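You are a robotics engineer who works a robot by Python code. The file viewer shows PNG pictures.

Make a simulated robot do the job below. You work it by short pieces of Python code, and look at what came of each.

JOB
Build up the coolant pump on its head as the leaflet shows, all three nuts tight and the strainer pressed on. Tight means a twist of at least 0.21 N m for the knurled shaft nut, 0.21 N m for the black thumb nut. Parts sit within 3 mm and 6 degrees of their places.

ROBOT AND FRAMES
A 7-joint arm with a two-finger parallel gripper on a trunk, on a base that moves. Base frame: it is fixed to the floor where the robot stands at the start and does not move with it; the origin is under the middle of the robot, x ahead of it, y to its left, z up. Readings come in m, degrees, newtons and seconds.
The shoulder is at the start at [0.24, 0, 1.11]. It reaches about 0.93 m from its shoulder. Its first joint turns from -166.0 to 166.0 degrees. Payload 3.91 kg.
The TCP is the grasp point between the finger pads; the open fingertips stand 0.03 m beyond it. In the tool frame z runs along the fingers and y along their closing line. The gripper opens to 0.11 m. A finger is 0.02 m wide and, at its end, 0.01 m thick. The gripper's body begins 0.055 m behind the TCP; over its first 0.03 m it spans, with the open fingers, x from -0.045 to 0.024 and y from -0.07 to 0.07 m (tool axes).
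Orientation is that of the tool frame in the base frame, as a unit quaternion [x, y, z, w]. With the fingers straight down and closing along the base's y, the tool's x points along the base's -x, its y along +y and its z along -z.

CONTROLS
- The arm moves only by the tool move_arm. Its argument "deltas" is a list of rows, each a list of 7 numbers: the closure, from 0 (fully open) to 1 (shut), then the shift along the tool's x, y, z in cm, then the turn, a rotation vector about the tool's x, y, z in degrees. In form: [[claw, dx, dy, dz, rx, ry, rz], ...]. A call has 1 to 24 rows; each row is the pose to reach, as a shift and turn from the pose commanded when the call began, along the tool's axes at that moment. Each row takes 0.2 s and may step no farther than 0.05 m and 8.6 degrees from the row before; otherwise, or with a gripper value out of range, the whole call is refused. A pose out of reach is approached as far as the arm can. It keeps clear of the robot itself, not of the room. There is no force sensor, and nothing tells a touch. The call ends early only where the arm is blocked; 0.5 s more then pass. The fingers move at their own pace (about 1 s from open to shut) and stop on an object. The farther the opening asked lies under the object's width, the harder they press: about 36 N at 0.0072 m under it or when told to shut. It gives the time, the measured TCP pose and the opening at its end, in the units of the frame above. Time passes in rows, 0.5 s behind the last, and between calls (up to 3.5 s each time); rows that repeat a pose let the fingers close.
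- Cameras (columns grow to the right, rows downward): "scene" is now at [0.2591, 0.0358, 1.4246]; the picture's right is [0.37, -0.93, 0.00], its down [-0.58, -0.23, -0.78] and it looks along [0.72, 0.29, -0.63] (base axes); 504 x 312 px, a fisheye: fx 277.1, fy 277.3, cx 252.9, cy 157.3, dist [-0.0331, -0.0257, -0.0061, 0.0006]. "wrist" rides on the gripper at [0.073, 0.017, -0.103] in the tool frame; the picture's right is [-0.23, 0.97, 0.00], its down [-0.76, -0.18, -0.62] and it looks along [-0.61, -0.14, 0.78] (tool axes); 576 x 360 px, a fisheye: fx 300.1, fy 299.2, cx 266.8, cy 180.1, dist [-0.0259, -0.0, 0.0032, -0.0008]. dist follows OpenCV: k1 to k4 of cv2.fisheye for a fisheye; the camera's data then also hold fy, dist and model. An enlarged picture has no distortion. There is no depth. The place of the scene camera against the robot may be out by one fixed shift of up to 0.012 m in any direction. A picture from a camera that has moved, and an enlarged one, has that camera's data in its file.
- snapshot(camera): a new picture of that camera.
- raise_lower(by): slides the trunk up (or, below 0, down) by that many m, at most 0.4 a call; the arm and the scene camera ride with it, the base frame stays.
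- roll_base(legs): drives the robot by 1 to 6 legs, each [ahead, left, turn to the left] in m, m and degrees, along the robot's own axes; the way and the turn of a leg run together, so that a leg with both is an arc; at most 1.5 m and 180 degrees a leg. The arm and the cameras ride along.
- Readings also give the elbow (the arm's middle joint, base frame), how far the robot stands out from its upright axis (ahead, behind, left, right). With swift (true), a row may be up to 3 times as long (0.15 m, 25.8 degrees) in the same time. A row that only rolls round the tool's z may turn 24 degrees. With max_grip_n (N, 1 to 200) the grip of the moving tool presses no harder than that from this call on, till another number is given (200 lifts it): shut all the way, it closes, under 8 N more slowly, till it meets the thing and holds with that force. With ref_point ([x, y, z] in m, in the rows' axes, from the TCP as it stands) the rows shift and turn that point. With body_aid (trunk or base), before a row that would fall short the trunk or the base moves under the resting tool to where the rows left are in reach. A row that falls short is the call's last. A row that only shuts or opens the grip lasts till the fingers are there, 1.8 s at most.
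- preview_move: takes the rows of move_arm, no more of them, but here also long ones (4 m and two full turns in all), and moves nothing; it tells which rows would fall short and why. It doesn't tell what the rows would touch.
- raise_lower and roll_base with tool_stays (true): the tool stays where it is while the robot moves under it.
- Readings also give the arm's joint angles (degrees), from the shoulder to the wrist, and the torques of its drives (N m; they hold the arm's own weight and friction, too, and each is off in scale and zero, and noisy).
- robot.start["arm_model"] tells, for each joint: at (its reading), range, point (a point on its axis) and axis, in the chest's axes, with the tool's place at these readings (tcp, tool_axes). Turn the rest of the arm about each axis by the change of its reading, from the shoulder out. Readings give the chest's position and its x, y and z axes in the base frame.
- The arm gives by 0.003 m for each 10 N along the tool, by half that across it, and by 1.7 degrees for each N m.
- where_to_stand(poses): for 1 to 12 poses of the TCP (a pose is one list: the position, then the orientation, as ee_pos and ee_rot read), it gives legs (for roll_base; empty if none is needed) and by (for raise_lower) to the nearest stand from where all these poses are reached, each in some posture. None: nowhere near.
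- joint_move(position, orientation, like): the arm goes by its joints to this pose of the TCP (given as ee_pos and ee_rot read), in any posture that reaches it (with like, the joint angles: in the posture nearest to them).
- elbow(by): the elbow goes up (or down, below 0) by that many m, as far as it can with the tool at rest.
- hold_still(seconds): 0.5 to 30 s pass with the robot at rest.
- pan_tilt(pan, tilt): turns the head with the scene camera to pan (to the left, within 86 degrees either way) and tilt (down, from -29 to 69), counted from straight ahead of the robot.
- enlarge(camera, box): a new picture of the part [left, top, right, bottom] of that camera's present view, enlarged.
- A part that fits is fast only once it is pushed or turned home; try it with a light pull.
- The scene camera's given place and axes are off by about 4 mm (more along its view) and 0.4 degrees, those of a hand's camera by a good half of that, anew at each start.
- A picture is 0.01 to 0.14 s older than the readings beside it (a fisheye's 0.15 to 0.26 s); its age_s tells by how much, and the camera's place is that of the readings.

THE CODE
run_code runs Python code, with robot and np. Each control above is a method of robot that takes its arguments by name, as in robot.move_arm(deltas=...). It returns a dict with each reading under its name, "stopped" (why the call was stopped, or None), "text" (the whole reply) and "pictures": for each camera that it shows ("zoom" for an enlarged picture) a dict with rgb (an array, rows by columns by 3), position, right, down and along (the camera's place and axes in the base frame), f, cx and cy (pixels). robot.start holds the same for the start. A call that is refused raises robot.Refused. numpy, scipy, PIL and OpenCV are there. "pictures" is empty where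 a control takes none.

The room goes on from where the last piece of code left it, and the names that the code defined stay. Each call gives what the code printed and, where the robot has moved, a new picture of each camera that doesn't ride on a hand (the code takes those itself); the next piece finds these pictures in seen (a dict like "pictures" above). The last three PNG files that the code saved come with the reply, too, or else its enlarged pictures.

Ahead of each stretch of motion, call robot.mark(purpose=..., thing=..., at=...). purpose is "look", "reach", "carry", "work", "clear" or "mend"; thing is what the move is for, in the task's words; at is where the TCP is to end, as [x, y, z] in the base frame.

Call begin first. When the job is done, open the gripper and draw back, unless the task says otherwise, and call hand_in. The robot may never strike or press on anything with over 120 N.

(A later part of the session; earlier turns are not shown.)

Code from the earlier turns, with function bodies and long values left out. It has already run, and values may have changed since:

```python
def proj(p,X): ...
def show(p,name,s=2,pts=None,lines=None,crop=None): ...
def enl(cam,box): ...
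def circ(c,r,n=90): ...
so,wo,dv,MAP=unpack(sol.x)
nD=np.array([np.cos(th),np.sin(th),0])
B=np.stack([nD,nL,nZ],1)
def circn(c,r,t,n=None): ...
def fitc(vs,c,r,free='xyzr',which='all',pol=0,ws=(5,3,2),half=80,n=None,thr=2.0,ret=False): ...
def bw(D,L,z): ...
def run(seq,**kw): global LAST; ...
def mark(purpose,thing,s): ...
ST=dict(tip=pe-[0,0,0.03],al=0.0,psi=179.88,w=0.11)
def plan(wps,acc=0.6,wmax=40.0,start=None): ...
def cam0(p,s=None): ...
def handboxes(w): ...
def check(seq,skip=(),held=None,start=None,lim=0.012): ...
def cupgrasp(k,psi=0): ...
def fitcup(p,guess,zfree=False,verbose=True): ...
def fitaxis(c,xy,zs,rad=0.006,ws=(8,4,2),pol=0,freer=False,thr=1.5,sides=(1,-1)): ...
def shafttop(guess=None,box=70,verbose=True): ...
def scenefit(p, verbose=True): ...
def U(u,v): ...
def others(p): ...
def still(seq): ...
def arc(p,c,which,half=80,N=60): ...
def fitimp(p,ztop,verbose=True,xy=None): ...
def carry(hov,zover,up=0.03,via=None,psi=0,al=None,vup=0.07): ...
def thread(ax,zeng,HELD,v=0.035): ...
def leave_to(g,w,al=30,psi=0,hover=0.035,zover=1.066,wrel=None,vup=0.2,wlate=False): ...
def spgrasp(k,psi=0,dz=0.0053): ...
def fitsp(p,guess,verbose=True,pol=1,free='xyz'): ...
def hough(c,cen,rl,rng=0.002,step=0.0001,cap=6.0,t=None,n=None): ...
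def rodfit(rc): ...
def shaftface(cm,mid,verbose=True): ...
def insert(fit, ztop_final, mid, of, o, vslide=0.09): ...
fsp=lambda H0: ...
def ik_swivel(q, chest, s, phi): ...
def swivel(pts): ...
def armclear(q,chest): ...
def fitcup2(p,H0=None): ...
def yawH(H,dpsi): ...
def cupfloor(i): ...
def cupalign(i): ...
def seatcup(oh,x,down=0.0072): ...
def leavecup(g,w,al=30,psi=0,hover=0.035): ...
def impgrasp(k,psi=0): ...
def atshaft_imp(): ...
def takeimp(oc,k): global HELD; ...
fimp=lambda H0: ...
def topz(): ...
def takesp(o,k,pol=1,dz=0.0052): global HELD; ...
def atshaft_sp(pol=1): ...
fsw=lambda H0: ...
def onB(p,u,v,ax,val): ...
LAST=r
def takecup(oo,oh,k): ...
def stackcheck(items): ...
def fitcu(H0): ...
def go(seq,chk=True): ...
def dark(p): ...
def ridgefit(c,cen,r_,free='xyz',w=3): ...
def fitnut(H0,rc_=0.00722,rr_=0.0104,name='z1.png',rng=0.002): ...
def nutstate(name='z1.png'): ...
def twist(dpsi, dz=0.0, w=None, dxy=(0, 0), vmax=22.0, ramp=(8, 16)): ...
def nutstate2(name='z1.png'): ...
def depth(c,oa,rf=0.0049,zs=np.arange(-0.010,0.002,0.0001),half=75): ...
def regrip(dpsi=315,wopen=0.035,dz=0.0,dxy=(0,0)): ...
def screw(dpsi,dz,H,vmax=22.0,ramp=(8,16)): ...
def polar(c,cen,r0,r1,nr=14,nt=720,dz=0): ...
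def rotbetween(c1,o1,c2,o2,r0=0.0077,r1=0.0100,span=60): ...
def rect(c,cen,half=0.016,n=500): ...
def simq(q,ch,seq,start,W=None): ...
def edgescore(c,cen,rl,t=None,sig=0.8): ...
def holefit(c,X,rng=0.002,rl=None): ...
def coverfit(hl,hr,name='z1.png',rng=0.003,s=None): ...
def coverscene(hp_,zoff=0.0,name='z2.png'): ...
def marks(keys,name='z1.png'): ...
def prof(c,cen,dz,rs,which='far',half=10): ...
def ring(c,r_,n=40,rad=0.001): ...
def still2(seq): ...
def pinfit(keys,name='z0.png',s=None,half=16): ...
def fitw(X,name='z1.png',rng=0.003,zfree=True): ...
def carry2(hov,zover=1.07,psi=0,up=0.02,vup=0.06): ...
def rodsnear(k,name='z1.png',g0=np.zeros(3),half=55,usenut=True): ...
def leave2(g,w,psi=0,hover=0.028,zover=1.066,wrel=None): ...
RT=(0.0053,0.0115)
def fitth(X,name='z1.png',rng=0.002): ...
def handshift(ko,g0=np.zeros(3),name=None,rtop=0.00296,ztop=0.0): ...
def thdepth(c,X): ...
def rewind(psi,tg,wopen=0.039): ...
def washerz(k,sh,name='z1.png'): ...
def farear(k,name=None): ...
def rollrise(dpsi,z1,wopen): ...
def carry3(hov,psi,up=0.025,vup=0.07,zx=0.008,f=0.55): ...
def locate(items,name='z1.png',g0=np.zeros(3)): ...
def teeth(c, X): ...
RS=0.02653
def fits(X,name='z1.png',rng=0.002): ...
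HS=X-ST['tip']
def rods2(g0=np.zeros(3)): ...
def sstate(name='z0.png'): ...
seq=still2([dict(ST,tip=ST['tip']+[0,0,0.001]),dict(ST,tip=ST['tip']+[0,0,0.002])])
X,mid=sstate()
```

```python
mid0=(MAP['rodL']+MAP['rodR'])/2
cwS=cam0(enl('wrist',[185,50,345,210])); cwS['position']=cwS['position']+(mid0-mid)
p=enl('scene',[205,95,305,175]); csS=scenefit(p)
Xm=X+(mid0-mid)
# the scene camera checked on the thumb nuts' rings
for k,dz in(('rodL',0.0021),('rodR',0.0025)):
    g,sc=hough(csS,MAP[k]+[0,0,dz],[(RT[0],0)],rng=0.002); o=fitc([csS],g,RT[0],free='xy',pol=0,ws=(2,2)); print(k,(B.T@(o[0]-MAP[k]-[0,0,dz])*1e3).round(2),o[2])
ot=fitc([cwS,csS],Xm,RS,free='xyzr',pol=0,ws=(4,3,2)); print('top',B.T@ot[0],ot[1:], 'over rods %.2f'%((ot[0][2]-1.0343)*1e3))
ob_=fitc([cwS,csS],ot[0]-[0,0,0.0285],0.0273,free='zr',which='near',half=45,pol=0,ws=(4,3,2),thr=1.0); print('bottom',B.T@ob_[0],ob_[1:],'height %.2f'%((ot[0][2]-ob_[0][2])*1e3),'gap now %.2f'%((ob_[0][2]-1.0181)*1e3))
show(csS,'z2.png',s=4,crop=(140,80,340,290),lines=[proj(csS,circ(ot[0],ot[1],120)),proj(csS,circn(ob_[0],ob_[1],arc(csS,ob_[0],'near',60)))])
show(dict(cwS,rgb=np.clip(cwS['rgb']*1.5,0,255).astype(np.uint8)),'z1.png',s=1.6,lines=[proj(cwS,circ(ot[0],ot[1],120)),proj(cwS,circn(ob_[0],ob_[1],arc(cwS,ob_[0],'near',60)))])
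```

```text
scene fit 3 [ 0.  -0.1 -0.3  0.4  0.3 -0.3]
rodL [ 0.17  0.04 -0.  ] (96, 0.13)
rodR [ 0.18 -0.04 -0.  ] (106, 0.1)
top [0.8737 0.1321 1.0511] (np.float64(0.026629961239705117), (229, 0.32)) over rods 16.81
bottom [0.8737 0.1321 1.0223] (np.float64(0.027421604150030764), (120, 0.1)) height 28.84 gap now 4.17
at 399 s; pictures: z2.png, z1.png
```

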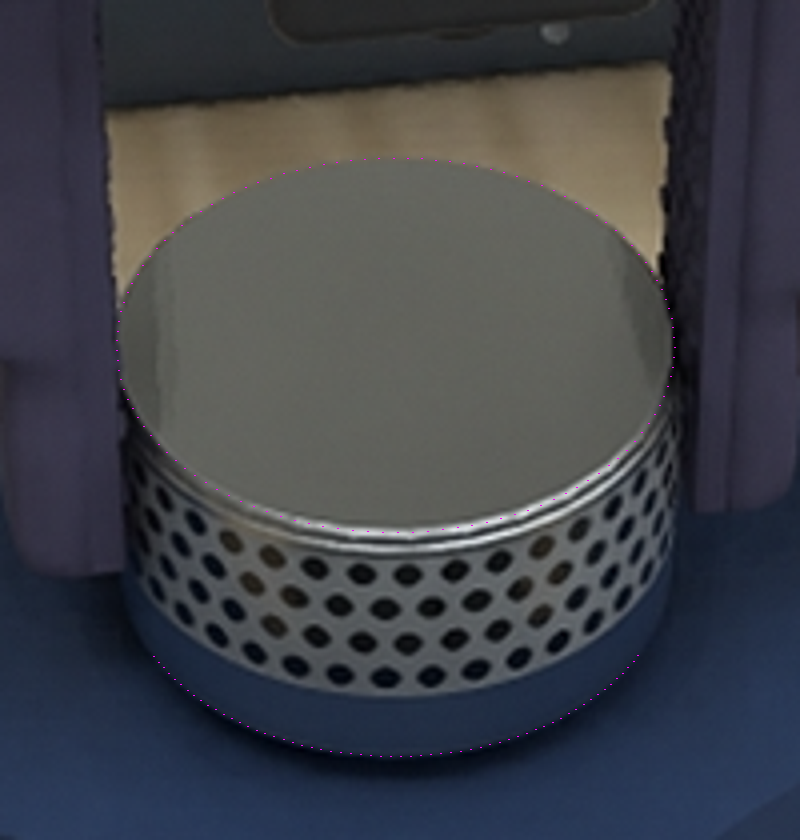

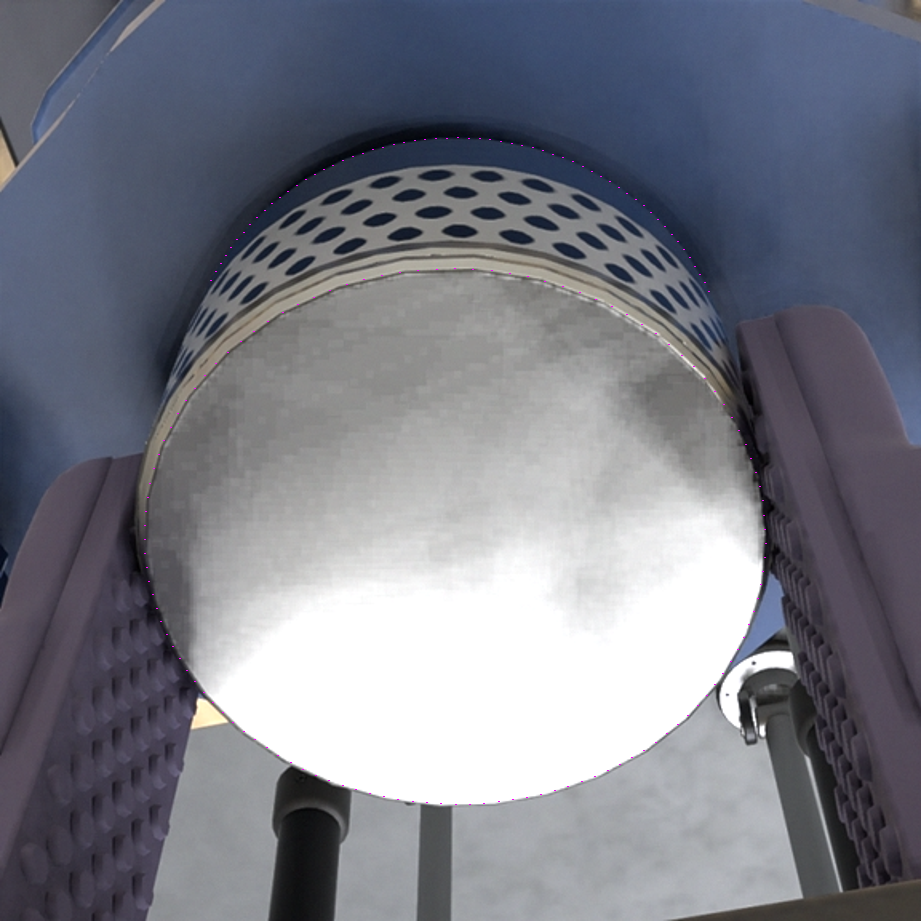

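```python
seq=still(plan([dict(tip=np.r_[ST['tip'][:2],1.0215],v=0.014)],acc=0.12))
mark('mend','strainer',seq[-1])
r=run(seq)
ZG=-0.009
X,mid=sstate()
seq=still2(plan([dict(tip=np.r_[ST['tip'][:2],1.0323],v=0.02)],acc=0.1))
mark('work','strainer',seq[-1])
r=run(seq)
ZG=0.001
X,mid=sstate()
show(enl('scene',[225,105,285,160]),'z2.png',s=1.8)
```

```text
t 400.3 stop None | meas-cmd DLz mm [ 1.7 -0.5 10.5] rot [-0.23 -0.66  0.2 ] open 53.8 tip [0.8723 0.1321 1.0215]
   q [70.2, 108.4, -77.0, 116.1, -68.2, 92.8, 48.3] tau [-0.19, 8.96, 1.24, 0.44, 0.1, -0.07, 0.15] elbow [ 0.6102 -0.1177  1.2319] chest z 1.1123
   TEXT ["joints allow a turn about the tool's z of: [80.0, -220.0]"]
strainer top [0.8728 0.1321 1.038 ] rel [ 0.45  0.06 16.47] (112, 0.34)
rods: mid [0.8726 0.132  1.0247] yaw -0.05 [(120, 0.22), (120, 0.2)]
strainer top over the rod ends 13.3 mm off [0.18 0.14] hand high by 9.6
t 401.6 stop None | meas-cmd DLz mm [0.3 1.7 0.3] rot [-0.13 -0.09  0.08] open 53.8 tip [0.8723 0.1321 1.0323]
   q [70.2, 108.7, -76.8, 116.0, -67.6, 93.1, 48.3] tau [0.1, 12.94, 9.44, -3.11, -0.11, -0.05, 0.14] elbow [ 0.6074 -0.1127  1.2352] chest z 1.1114
   TEXT ["joints allow a turn about the tool's z of: [70.0, -220.0]"]
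strainer top [0.8728 0.1321 1.049 ] rel [ 0.53  0.03 16.66] (113, 0.4)
rods: mid [0.8728 0.1316 1.0347] yaw -0.05 [(120, 0.18), (120, 0.23)]
strainer top over the rod ends 14.3 mm off [0.04 0.46] hand high by -0.4
at 402 s; pictures: scene, z0.png, z2.png
```

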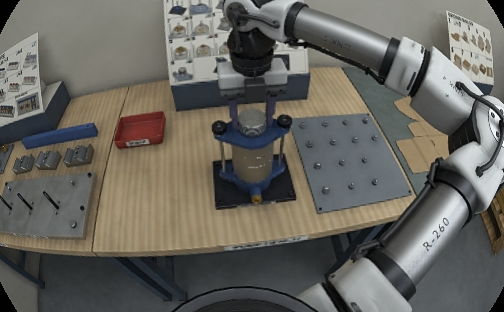

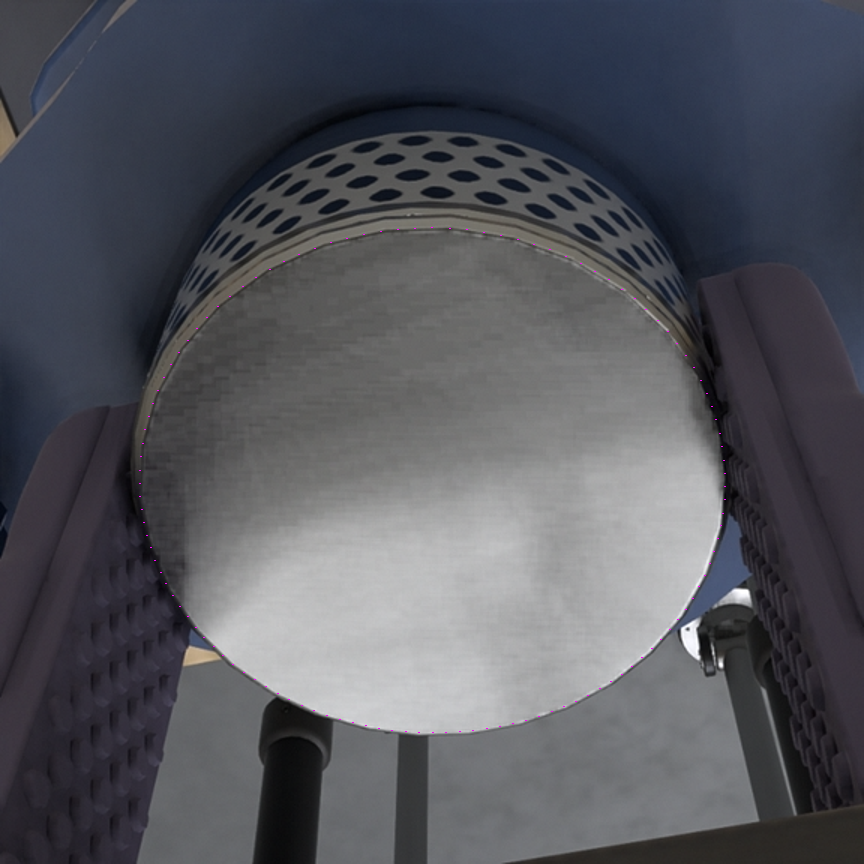

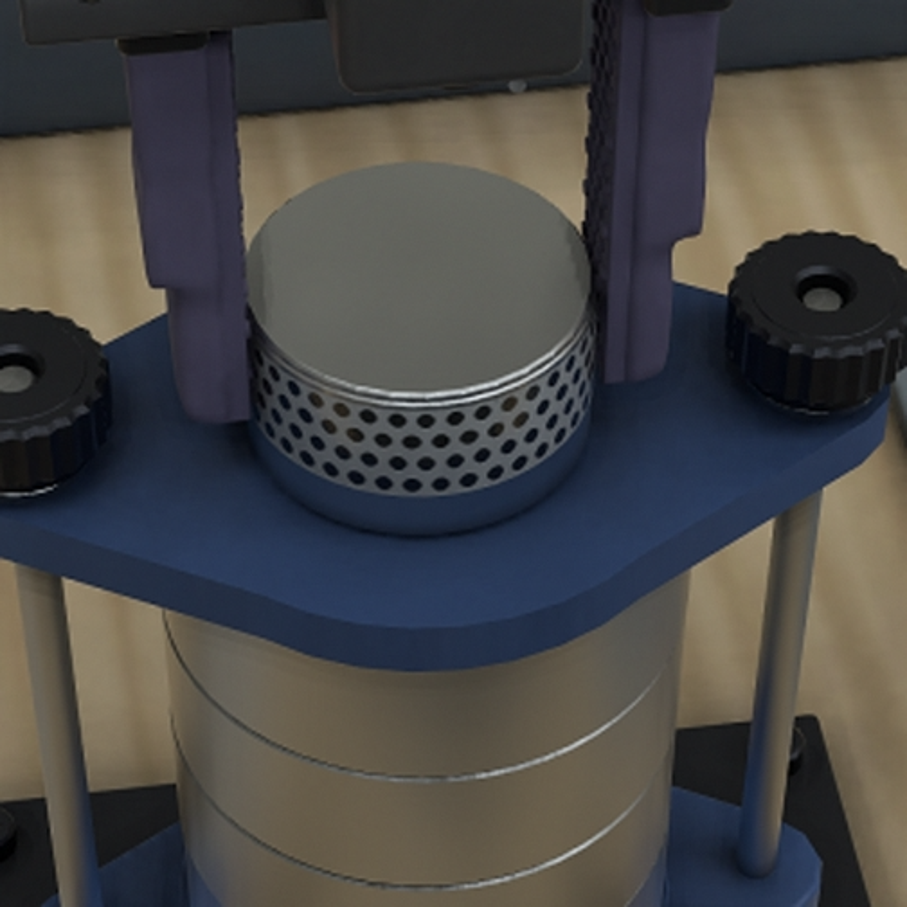

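```python
seq=still(plan([dict(tip=np.r_[ST['tip'][:2],1.0165],v=0.016)],acc=0.12))
mark('work','strainer',seq[-1])
r=run(seq)
ZG=-0.013
X,mid=sstate()
show(enl('scene',[225,105,285,160]),'z2.png',s=1.8)
```

```text
t 403.1 stop None | meas-cmd DLz mm [-0.2 -0.1 11.3] rot [-0.12 -0.68  0.42] open 53.6 tip [0.8723 0.1321 1.0165]
   q [70.3, 108.3, -77.3, 116.5, -68.6, 92.4, 48.2] tau [-0.65, 8.22, 0.1, -0.01, 0.29, -0.04, 0.3] elbow [ 0.6104 -0.1161  1.233 ] chest z 1.1127
   TEXT ["joints allow a turn about the tool's z of: [80.0, -220.0]"]
strainer top [0.8722 0.1322 1.0349] rel [-0.12  0.15 18.4 ] (95, 0.21)
rods: mid [0.873  0.1316 1.0222] yaw -0.32 [(95, 0.36), (115, 0.49)]
strainer top over the rod ends 12.7 mm off [-0.79  0.57] hand high by 12.1
at 403 s; pictures: scene, z0.png, z2.png
```

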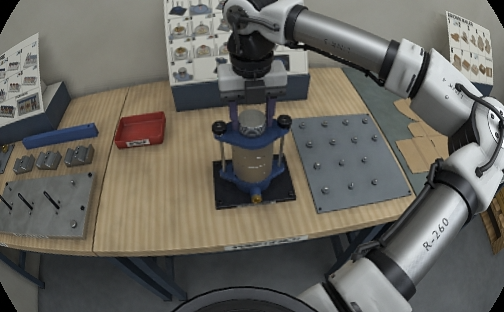

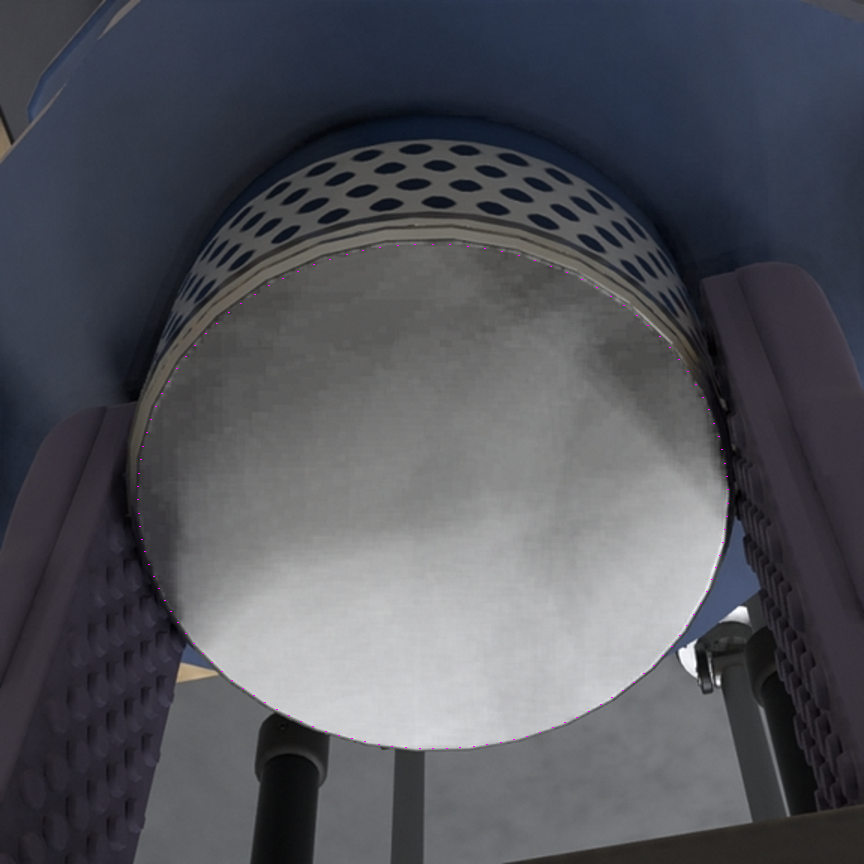

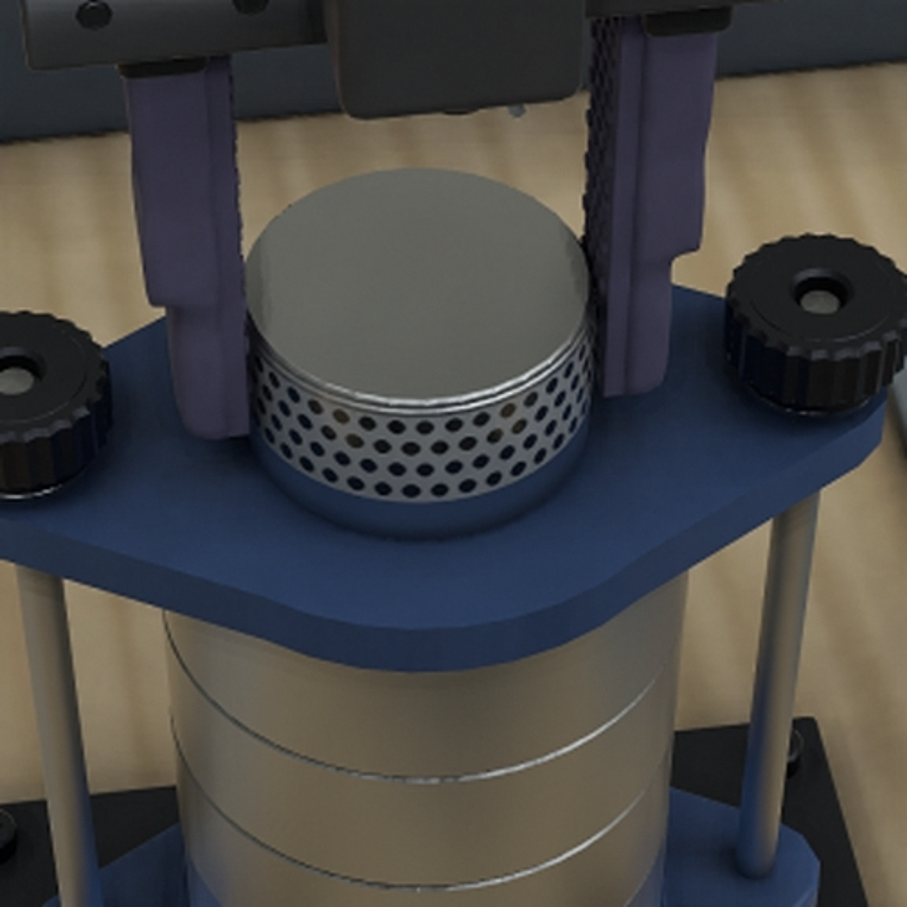

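```python
seq=still2(plan([dict(tip=np.r_[ST['tip'][:2],1.0298],v=0.02)],acc=0.1))
mark('work','strainer',seq[-1])
r=run(seq)
ZG=0.001
X,mid=sstate()
def sgap(name=None):
    p=enl('scene',[205,95,305,175]); c=scenefit(p,False); rr=[]
    for k,dz in(('rodL',0.0021),('rodR',0.0025)):
        g,sc=hough(c,MAP[k]+[0,0,dz],[(RT[0],0)],rng=0.002); o=fitc([c],g,RT[0],free='xy',pol=0,ws=(2,2)); rr.append(o[0]-MAP[k]-[0,0,dz])
    c['position']=c['position']-np.mean(rr,0)
    o=fitc([c],np.r_[mid0[:2],1.0474],0.02663,free='xy',pol=0,ws=(6,3,2)); e=B.T@(o[0]-np.r_[mid0[:2],1.0474])*1e3
    print('scene: strainer top apparent shift',e.round(2),'= lift of %.2f mm'%(e[0]/1.115),o[2])
    if name: show(c,name,s=1.8)
sgap()
if X[2]-mid[2]<0.0137:
    r=run(still2([dict(ST,tip=ST['tip']+[0,0,0.0012])])); ZG=0.002
    X,mid=sstate(); sgap('z2.png')
```

```text
t 404.4 stop None | meas-cmd DLz mm [ 1.1  0.4 -0.4] rot [-0.11  0.02  0.08] open 53.5 tip [0.8723 0.1321 1.0298]
   q [70.2, 108.6, -77.1, 116.2, -67.9, 92.8, 48.4] tau [0.52, 13.55, 9.47, -3.35, -0.16, 0.04, 0.09] elbow [ 0.6081 -0.1113  1.233 ] chest z 1.1119
   TEXT ["joints allow a turn about the tool's z of: [70.0, -220.0]"]
strainer top [0.8706 0.1322 1.0473] rel [-1.66  0.13 17.55] (50, 0.5)
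rods: mid [0.8729 0.1317 1.0354] yaw -0.03 [(120, 0.35), (120, 0.23)]
strainer top over the rod ends 11.9 mm off [-2.23  0.5 ] hand high by -1.1
scene: strainer top apparent shift [0.57 0.39 0.  ] = lift of 0.51 mm (116, 0.38)
t 405.1 stop None | meas-cmd DLz mm [0.4 1.1 0.2] rot [-0.11  0.02  0.08] open 53.5 tip [0.8723 0.1321 1.031 ]
   q [70.3, 108.6, -77.0, 116.1, -67.8, 92.9, 48.3] tau [0.18, 13.11, 9.49, -3.44, -0.19, -0.04, 0.17] elbow [ 0.6081 -0.1113  1.233 ] chest z 1.112
   TEXT ["joints allow a turn about the tool's z of: [70.0, -220.0]"]
strainer top [0.8705 0.1322 1.0483] rel [-1.83  0.12 17.32] (55, 0.43)
rods: mid [0.8728 0.1318 1.0349] yaw -0.04 [(120, 0.17), (120, 0.35)]
strainer top over the rod ends 13.4 mm off [-2.37  0.42] hand high by -0.6
scene: strainer top apparent shift [2.69 0.16 0.  ] = lift of 2.42 mm (113, 0.42)
at 405 s; pictures: scene, z0.png, z2.png
```

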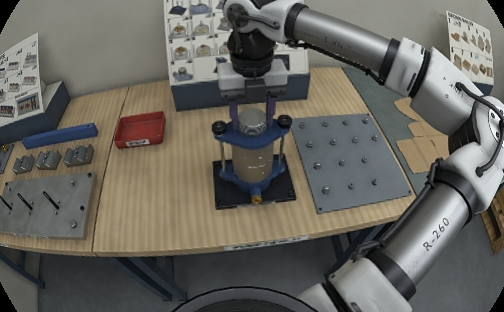

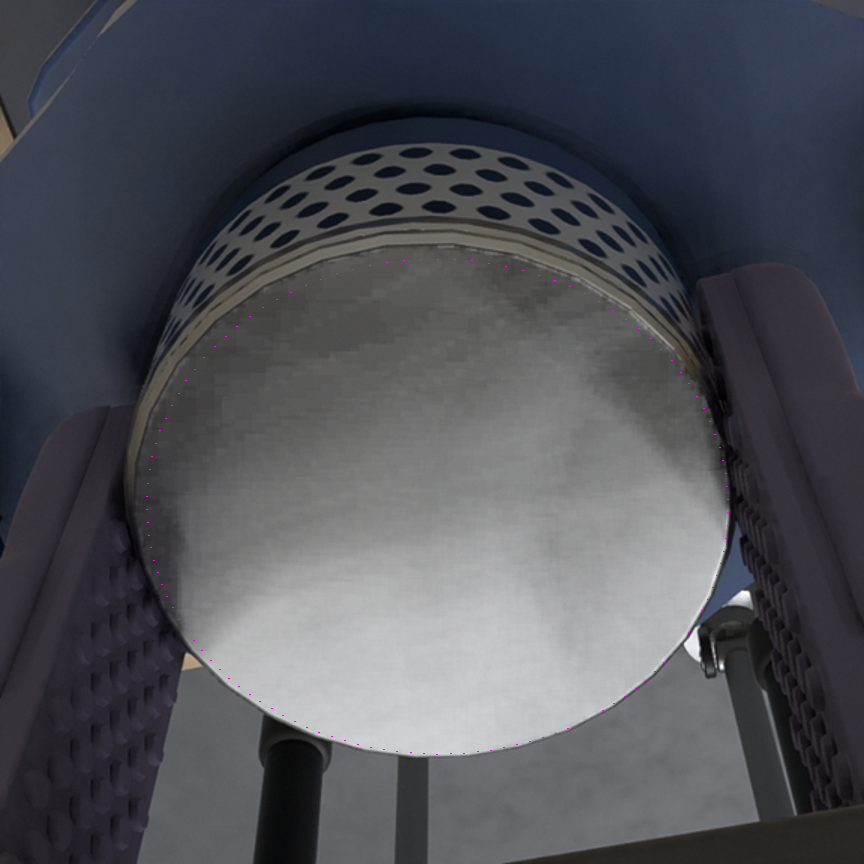

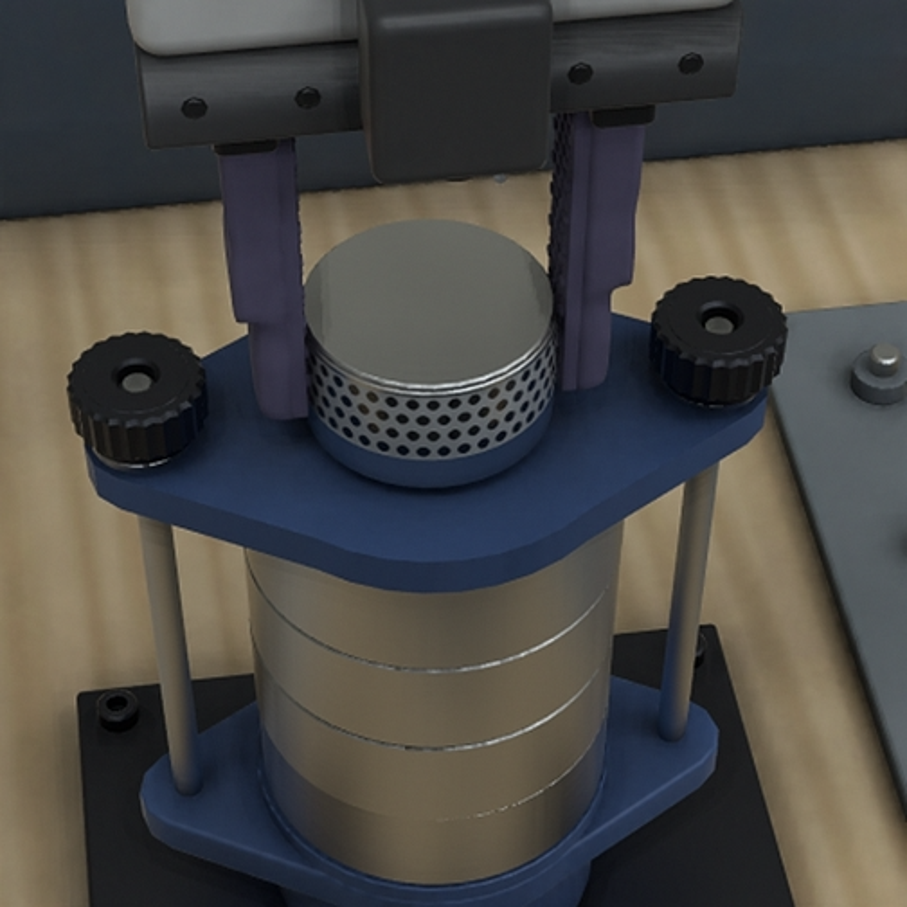

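```python
HS=np.r_[HS[:2],0.0192]
X,mid=sstate('z0.png')
cwS=cam0(enl('wrist',[175,10,365,200])); cwS['position']=cwS['position']+(mid0-mid)
csS=scenefit(enl('scene',[215,105,295,170])); rr=[]
for k,dz in(('rodL',0.0021),('rodR',0.0025)):
    g,sc=hough(csS,MAP[k]+[0,0,dz],[(RT[0],0)],rng=0.003); o=fitc([csS],g,RT[0],free='xy',pol=0,ws=(2,2)); rr.append(o[0]-MAP[k]-[0,0,dz])
print(np.round(np.array(rr)*1e3,2)); csS['position']=csS['position']-np.mean(rr,0)
ot=fitc([cwS,csS],X+mid0-mid,0.02663,free='xyzr',pol=0,ws=(4,3,2)); print('top',B.T@ot[0],ot[1:], 'over rods %.2f'%((ot[0][2]-1.0343)*1e3))
ob_=fitc([cwS,csS],ot[0]-[0,0,0.0288],0.0274,free='zr',which='near',half=45,pol=0,ws=(4,3,2),thr=1.0); print('bottom',B.T@ob_[0],ob_[1:],'height %.2f'%((ot[0][2]-ob_[0][2])*1e3))
op=fitc([cwS,csS],np.r_[mid0[:2],1.018],0.0456,free='zr',which='near',half=18,pol=0,ws=(5,3,2),thr=1.0); print('plate top edge',op[0][2],op[1:])
op2=fitc([cwS,csS],np.r_[mid0[:2],op[0][2]-0.010],op[1],free='zr',which='near',half=18,pol=0,ws=(4,3,2),thr=1.0); print('plate lower edge',op2[0][2],op2[1:])
L=lambda c:[proj(c,circn(o[0],o[1],arc(c,o[0],'near',h))) for o,h in((ob_,60),(op,25),(op2,25))]
show(csS,'z2.png',s=2,lines=L(csS))
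show(dict(cwS,rgb=np.clip(cwS['rgb']*1.5,0,255).astype(np.uint8)),'z1.png',s=1.7,lines=L(cwS))
```

```text
strainer top [0.873  0.1321 1.0513] rel [ 0.7   0.01 20.31] (109, 0.44)
rods: mid [0.8728 0.1318 1.0349] yaw -0.04 [(120, 0.18), (120, 0.36)]
strainer top over the rod ends 16.4 mm off [0.17 0.32] hand high by -0.6
scene fit 3 [ 0.3 -0.2 -0.6  0.4  0.3 -0.2]
[[ 0.18  0.09 -0.  ]
 [ 0.24 -0.02 -0.  ]]
top [0.8735 0.1323 1.0498] (np.float64(0.0267374462314307), (227, 0.3)) over rods 15.54
bottom [0.8735 0.1323 1.0212] (np.float64(0.02740221140803916), (118, 0.11)) height 28.67
plate top edge 1.0167138375465021 (np.float64(0.04523410514284071), (120, 0.22))
plate lower edge 1.0066451223426107 (np.float64(0.045193387207740604), (120, 0.18))
at 405 s; pictures: z0.png, z2.png, z1.png
```

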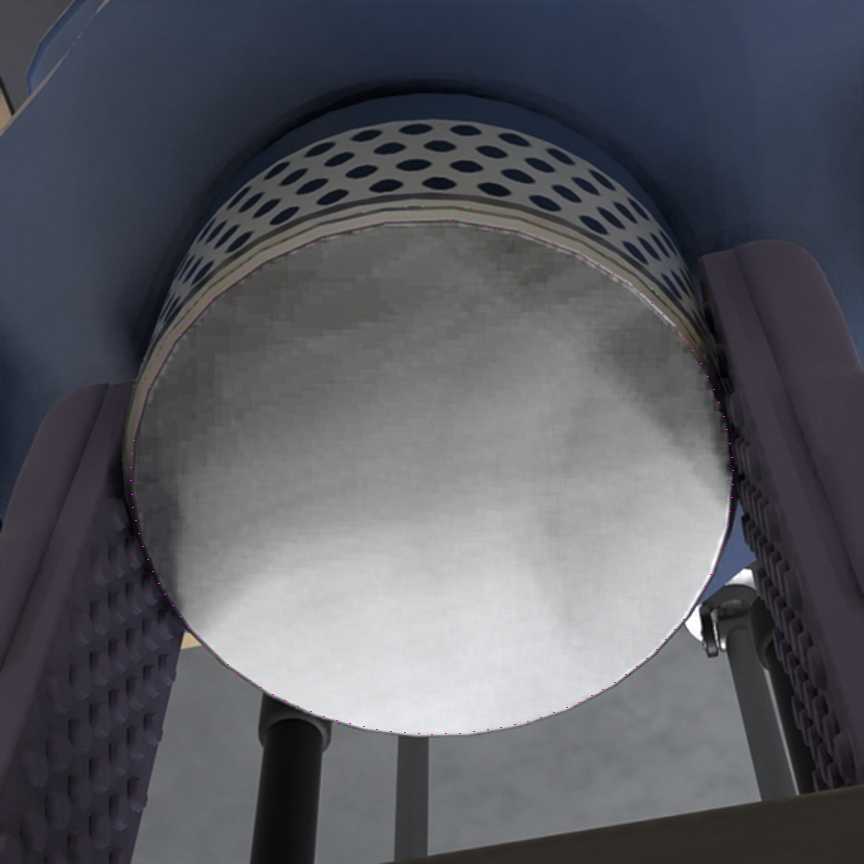

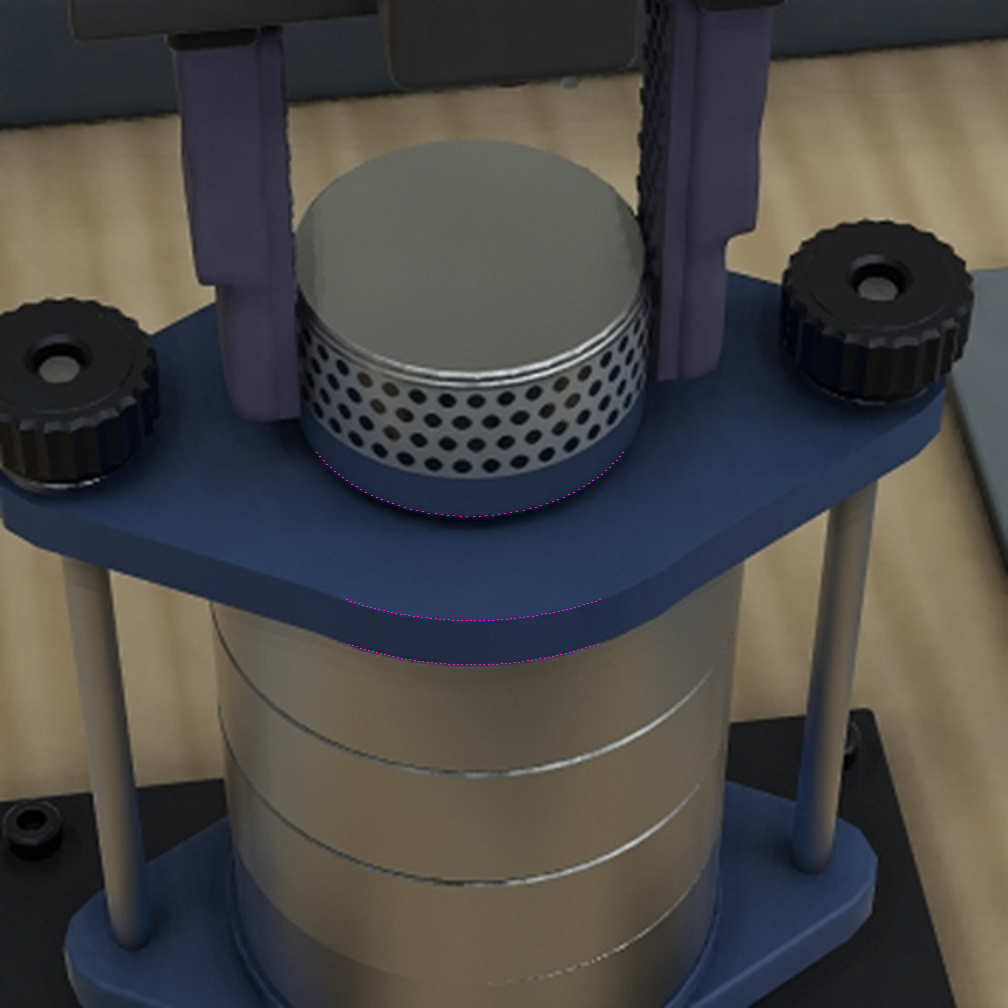

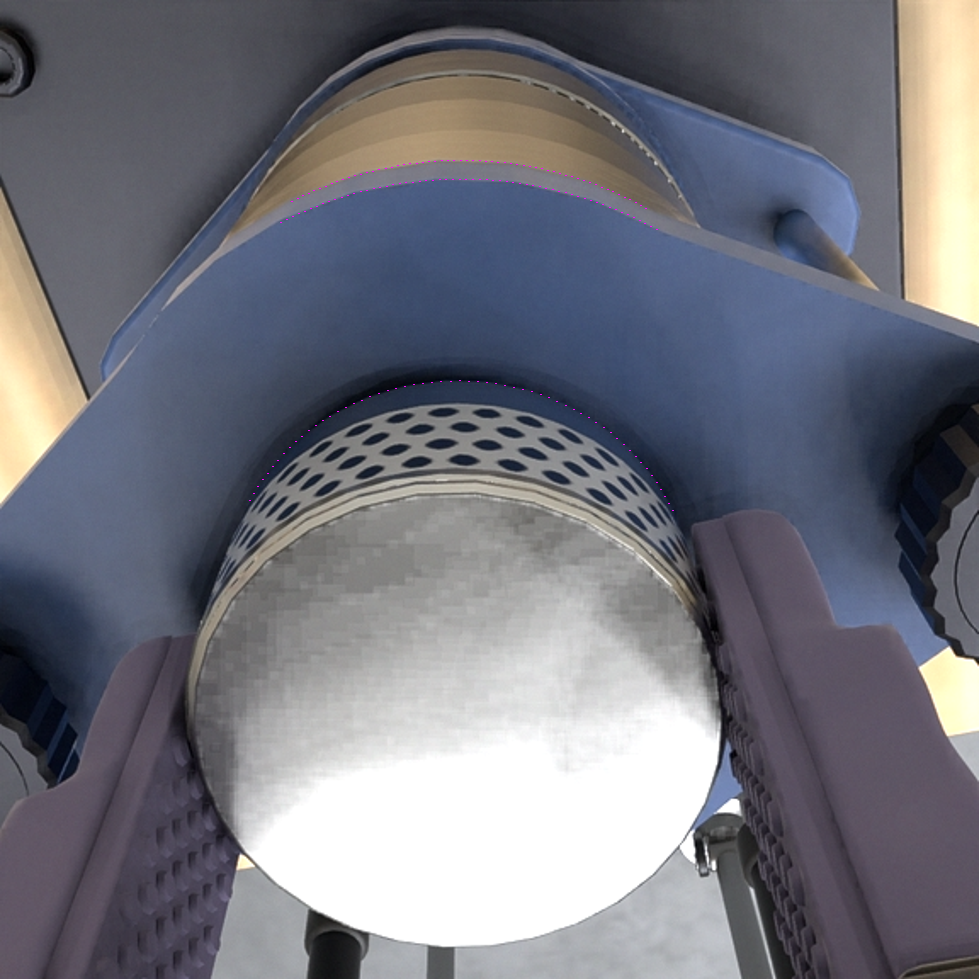

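```python
def lift():
    p=enl('scene',[205,95,305,175]); c=scenefit(p,False); rr=[]
    for k,dz in(('rodL',0.0021),('rodR',0.0025)):
        g,sc=hough(c,MAP[k]+[0,0,dz],[(RT[0],0)],rng=0.002); o=fitc([c],g,RT[0],free='xy',pol=0,ws=(2,2)); rr.append(o[0]-MAP[k]-[0,0,dz])
    c['position']=c['position']-np.mean(rr,0)
    zs=np.arange(-0.003,0.022,0.0001); cen=np.r_[bw(0.8737,0.1321,0)[:2],1.0474]
    sc=[edgescore(c,cen+[0,0,z],[(0.02663,0)],np.r_[arc(c,cen,'near',45,30),arc(c,cen,'far',45,30)]) for z in zs]
    z=zs[int(np.argmax(sc))]; o=fitc([c],cen+[0,0,z],0.02663,free='z',pol=0,ws=(2,2),which=np.r_[arc(c,cen,'near',45,30),arc(c,cen,'far',45,30)]); return (o[0][2]-1.0474)*1e3
def probe(r):
    t=r['joint torques']; F=-((t[1]-13.2)*0.48+(t[2]-9.5)*0.86-(t[3]+3.4)*0.4)/(0.48**2+0.86**2+0.4**2)/0.3
    print('   >>> cmd lift %.1f  seen lift %.1f  push %.1f N'%((ST['tip'][2]-1.0280)*1e3,lift(),F))
probe(LAST)
seq=still(plan([dict(tip=np.r_[ST['tip'][:2],1.046],v=0.04)],acc=0.2)); mark('mend','strainer',seq[-1])
r=run(seq); probe(r)
seq=still2(plan([dict(tip=np.r_[ST['tip'][:2],1.0335],v=0.02)],acc=0.15)); mark('mend','strainer',dict(seq[-1],tip=np.r_[ST['tip'][:2],1.028]))
r=run(seq); probe(r)
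for z in(1.0315,1.0295,1.0275):
    r=run(still([dict(ST,tip=np.r_[ST['tip'][:2],z])])); probe(r)
```

```text
>>> cmd lift 3.0  seen lift 2.2  push 0.1 N
t 406.0 stop None | meas-cmd DLz mm [-0.1  1.   0.7] rot [-0.13 -0.09  0.08] open 53.5 tip [0.8723 0.1321 1.046 ]
   q [70.3, 109.7, -75.4, 115.1, -66.2, 94.2, 48.0] tau [-0.39, 12.98, 9.52, -3.63, -0.1, 0.06, 0.13] elbow [ 0.6095 -0.1098  1.2398] chest z 1.112
   TEXT ["joints allow a turn about the tool's z of: [60.0, -220.0]"]
   >>> cmd lift 18.0  seen lift 14.5  push -0.0 N
t 407.5 stop None | meas-cmd DLz mm [0.6 0.8 2.5] rot [-0.25 -0.77 -0.05] open 53.5 tip [0.8723 0.1321 1.0335]
   q [70.6, 109.0, -76.3, 116.2, -67.6, 93.0, 48.4] tau [0.17, 11.51, 7.25, -1.56, 0.69, 0.24, 0.06] elbow [ 0.6089 -0.1134  1.2356] chest z 1.112
   TEXT ["joints allow a turn about the tool's z of: [70.0, -220.0]"]
   >>> cmd lift 5.5  seen lift 7.6  push 10.3 N
t 408.0 stop None | meas-cmd DLz mm [0.2 1.2 0. ] rot [-0.04 -0.23  0.2 ] open 53.5 tip [0.8723 0.1321 1.0315]
   q [70.4, 108.7, -76.9, 116.2, -67.7, 92.9, 48.3] tau [0.4, 13.18, 9.51, -3.17, 0.08, 0.07, 0.13] elbow [ 0.6103 -0.1133  1.2345] chest z 1.1119
   TEXT ["joints allow a turn about the tool's z of: [70.0, -220.0]"]
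   >>> cmd lift 3.5  seen lift 5.2  push 0.3 N
t 408.5 stop None | meas-cmd DLz mm [0.2 0.7 1. ] rot [-0.02 -0.11  0.2 ] open 53.5 tip [0.8723 0.1321 1.0295]
   q [70.3, 108.6, -77.2, 116.3, -67.9, 92.7, 48.3] tau [0.24, 13.14, 9.41, -3.09, -0.11, 0.07, 0.14] elbow [ 0.6109 -0.1168  1.235 ] chest z 1.112
   TEXT ["joints allow a turn about the tool's z of: [70.0, -220.0]"]
   >>> cmd lift 1.5  seen lift 2.5  push 0.7 N
t 409.0 stop None | meas-cmd DLz mm [ 1.1 -0.2  2.3] rot [-0.04 -0.23  0.2 ] open 53.5 tip [0.8723 0.1321 1.0275]
   q [70.4, 108.5, -77.2, 116.4, -68.0, 92.6, 48.4] tau [0.63, 12.46, 8.47, -2.74, -0.27, -0.08, 0.15] elbow [ 0.6113 -0.1168  1.2346] chest z 1.112
   TEXT ["joints allow a turn about the tool's z of: [70.0, -220.0]"]
   >>> cmd lift -0.5  seen lift 0.3  push 4.4 N
at 409 s; pictures: scene, 934_zoom.png, 936_zoom.png, 938_zoom.png
```

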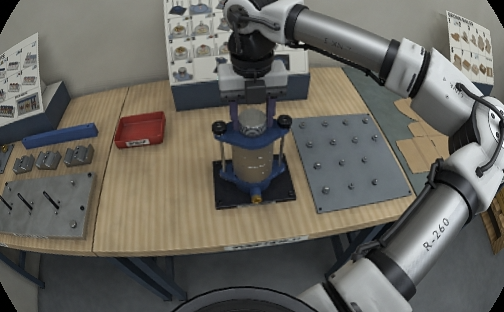

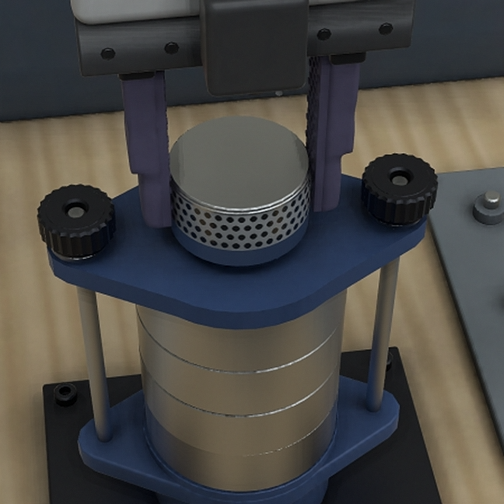

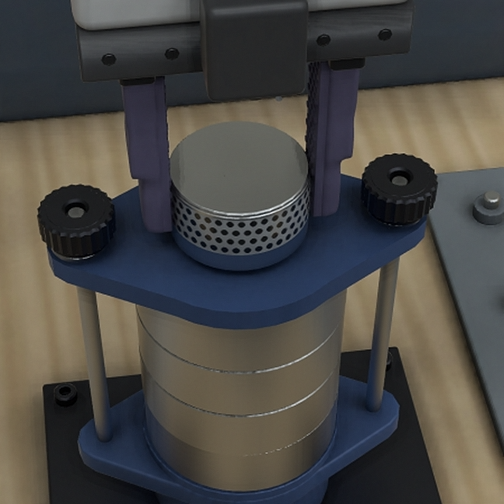

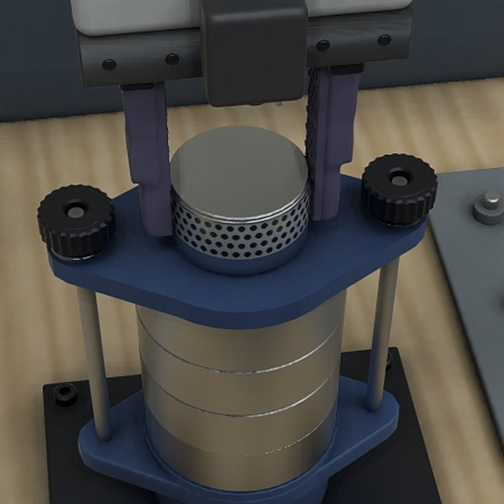

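```python
seq=still(plan([dict(tip=np.r_[ST['tip'][:2],1.0198],v=0.012)],acc=0.1)); mark('work','strainer',seq[-1])
r=run(seq); probe(r)
seq=still2(plan([dict(tip=np.r_[ST['tip'][:2],1.0295],v=0.015)],acc=0.08)); mark('work','strainer',seq[-1])
r=run(seq); probe(r)
ZG=0.001; X,mid=sstate()
```

```text
t 410.1 stop None | meas-cmd DLz mm [ 1.2 -0.2  9.8] rot [-0.25 -0.77  0.08] open 53.5 tip [0.8723 0.1321 1.0198]
   q [70.4, 108.5, -77.4, 116.5, -68.4, 92.3, 48.4] tau [-0.38, 9.5, 3.08, -0.99, 0.2, 0.07, 0.1] elbow [ 0.6113 -0.1168  1.2346] chest z 1.1111
   TEXT ["joints allow a turn about the tool's z of: [80.0, -220.0]"]
   >>> cmd lift -8.2  seen lift -1.0  push 24.4 N
t 411.4 stop None | meas-cmd DLz mm [ 1.4 -0.1  0.2] rot [-0.19 -0.43  0.31] open 53.5 tip [0.8723 0.1321 1.0295]
   q [70.4, 108.6, -77.2, 116.5, -68.1, 92.4, 48.4] tau [-0.04, 13.53, 10.15, -4.52, -0.3, -0.09, 0.11] elbow [ 0.6083 -0.1148  1.2322] chest z 1.1119
   TEXT ["joints allow a turn about the tool's z of: [70.0, -220.0]"]
   >>> cmd lift 1.5  seen lift -0.2  push -3.4 N
strainer top [0.8729 0.1321 1.0496] rel [ 0.56  0.03 20.12] (109, 0.33)
rods: mid [0.873  0.1321 1.0361] yaw -0.06 [(111, 0.51), (120, 0.45)]
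strainer top over the rod ends 13.5 mm off [-0.12  0.04] hand high by -1.8
at 411 s; pictures: scene, z0.png
```

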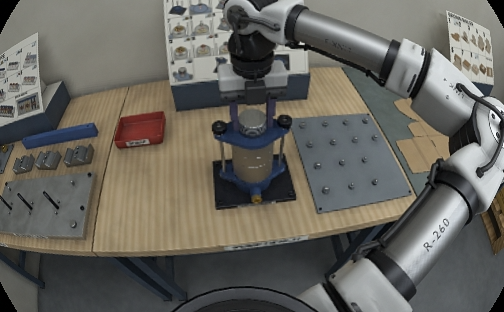

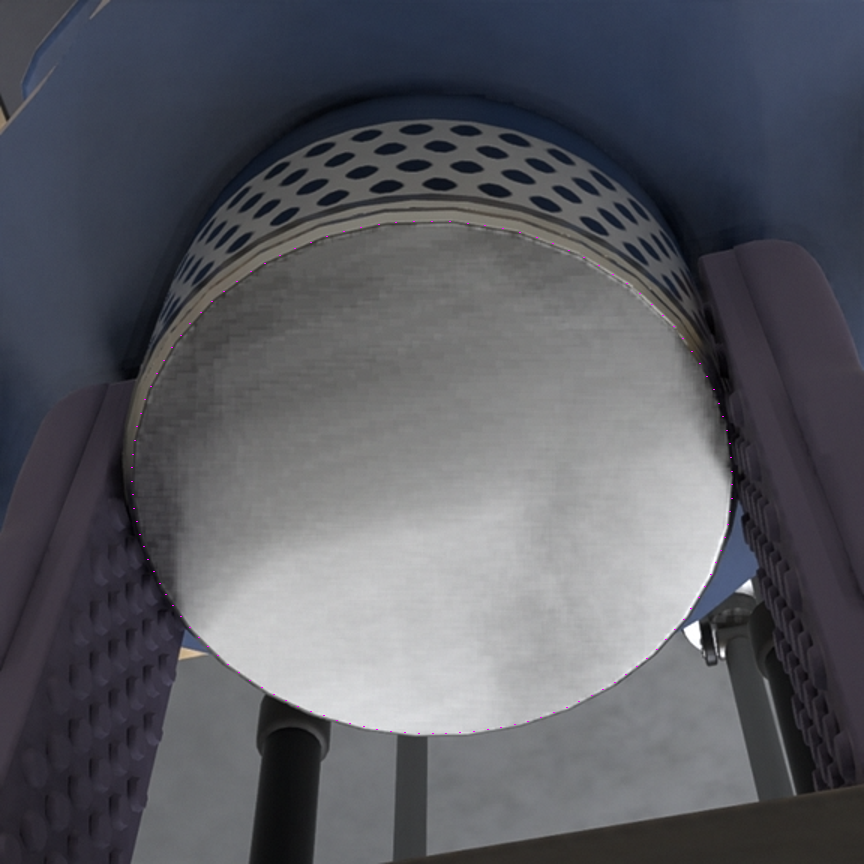

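```python
print('before', [round(lift(),2) for i in range(2)])
s0=dict(ST,tip=np.r_[ST['tip'][:2],1.0278]); rel_=[s0,dict(s0,w=0.064)]
cen=np.r_[bw(0.8730,0.1321,0)[:2],1.058]
up=plan([dict(tip=cen,v=0.08)],acc=0.4,start=rel_[-1]); up=still(up)+[dict(up[-1],w=0.022)]
check(rel_[1:]+up[:-1],start=rel_[-1],lim=0.01)
mark('reach','strainer',up[-1])
r=run(rel_+up)
print('released', [round(lift(),2) for i in range(2)])
ZG=0.0; mid=rods2(); X,_=fits(np.r_[mid[:2],mid[2]+0.0133],'z0.png'); print('top over rods %.2f'%((X[2]-mid[2])*1e3))
show(enl('scene',[225,105,285,160]),'z2.png',s=1.8)
```

```text
before [np.float64(-0.24), np.float64(-0.24)]
clear(mm,row): {'cover/tip': (9.7, 1), 'boss/tip': (7.8, 1), 'nutR/tip': (7.5, 1), 'nutL/tip': (7.0, 2)}
t 414.1 stop None | meas-cmd DLz mm [ 1.4  0.3 -2.1] rot [-0.23  0.04  0.08] open 22.2 tip [0.873  0.1321 1.058 ]
   q [70.0, 110.5, -74.6, 113.8, -65.1, 95.0, 47.4] tau [-0.02, 12.84, 9.5, -3.62, -0.14, 0.02, 0.15] elbow [ 0.6111 -0.1083  1.2457] chest z 1.112
   TEXT ["joints allow a turn about the tool's z of: [50.0, -220.0]"]
released [np.float64(0.11), np.float64(0.1)]
rods: mid [0.8724 0.132  1.0356] yaw -0.09 [(120, 0.56), (120, 0.47)]
strainer top [0.8719 0.132  1.0487] rel [-1.06 -0.07 -9.31] (84, 0.24)
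top over rods 13.13
at 414 s; pictures: scene, z0.png, z2.png
```

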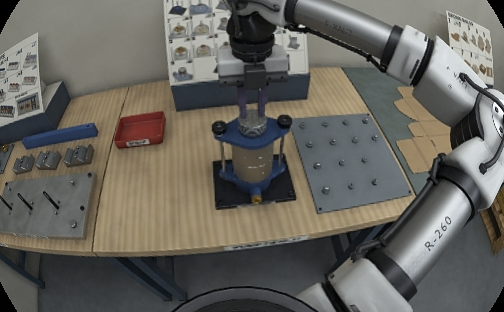

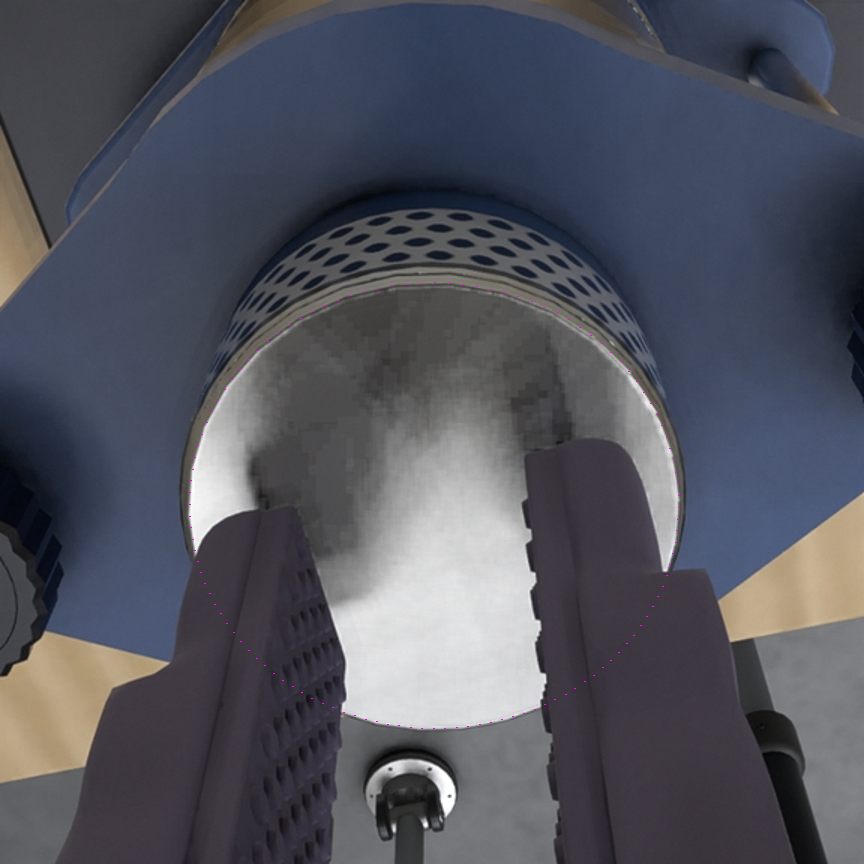

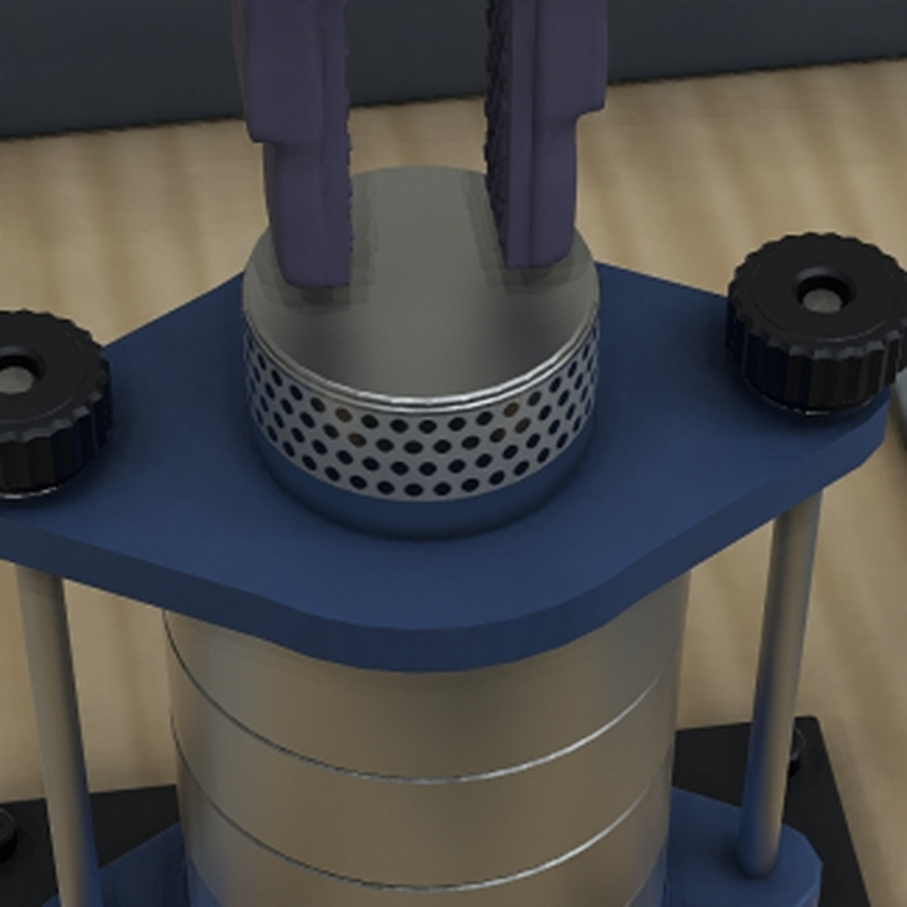

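```python
xy=X[:2]
seq=still(plan([dict(tip=np.r_[xy,1.051],v=0.03,r=0.002),dict(tip=np.r_[xy,1.0315],v=0.016)],acc=0.15))
mark('work','strainer',dict(seq[-1],tip=np.r_[xy,1.048]))
try: r=run(seq)
except RuntimeError as e: print(e); r=LAST
probe(r)
mid=rods2(np.r_[0,0,-0.015]); X,_=fits(np.r_[mid[:2],mid[2]+0.0133],'z0.png'); print('top over rods %.2f'%((X[2]-mid[2])*1e3),'hand high by %.1f'%((1.0343-mid[2])*1e3))
show(enl('scene',[225,105,285,160]),'z2.png',s=1.8)
```

```text
t 416.0 stop None | meas-cmd DLz mm [ 0.8  1.5 17.6] rot [-0.02 -0.81  0.08] open 22.2 tip [0.8719 0.132  1.0315]
   q [70.3, 109.8, -75.4, 115.0, -66.4, 93.8, 47.8] tau [-0.63, 5.5, -4.15, 3.53, 1.05, 0.36, 0.11] elbow [ 0.6094 -0.1119  1.2413] chest z 1.1116
   TEXT ["joints allow a turn about the tool's z of: [70.0, -220.0]"]
   >>> cmd lift 3.5  seen lift 0.0  push 53.7 N
rods: mid [0.8728 0.1318 1.0173] yaw -0.06 [(120, 0.2), (120, 0.32)]
strainer top [0.8726 0.1318 1.0307] rel [ 0.64 -0.24 -0.77] (83, 0.42)
top over rods 13.42 hand high by 17.0
at 416 s; pictures: scene, z0.png, z2.png
```

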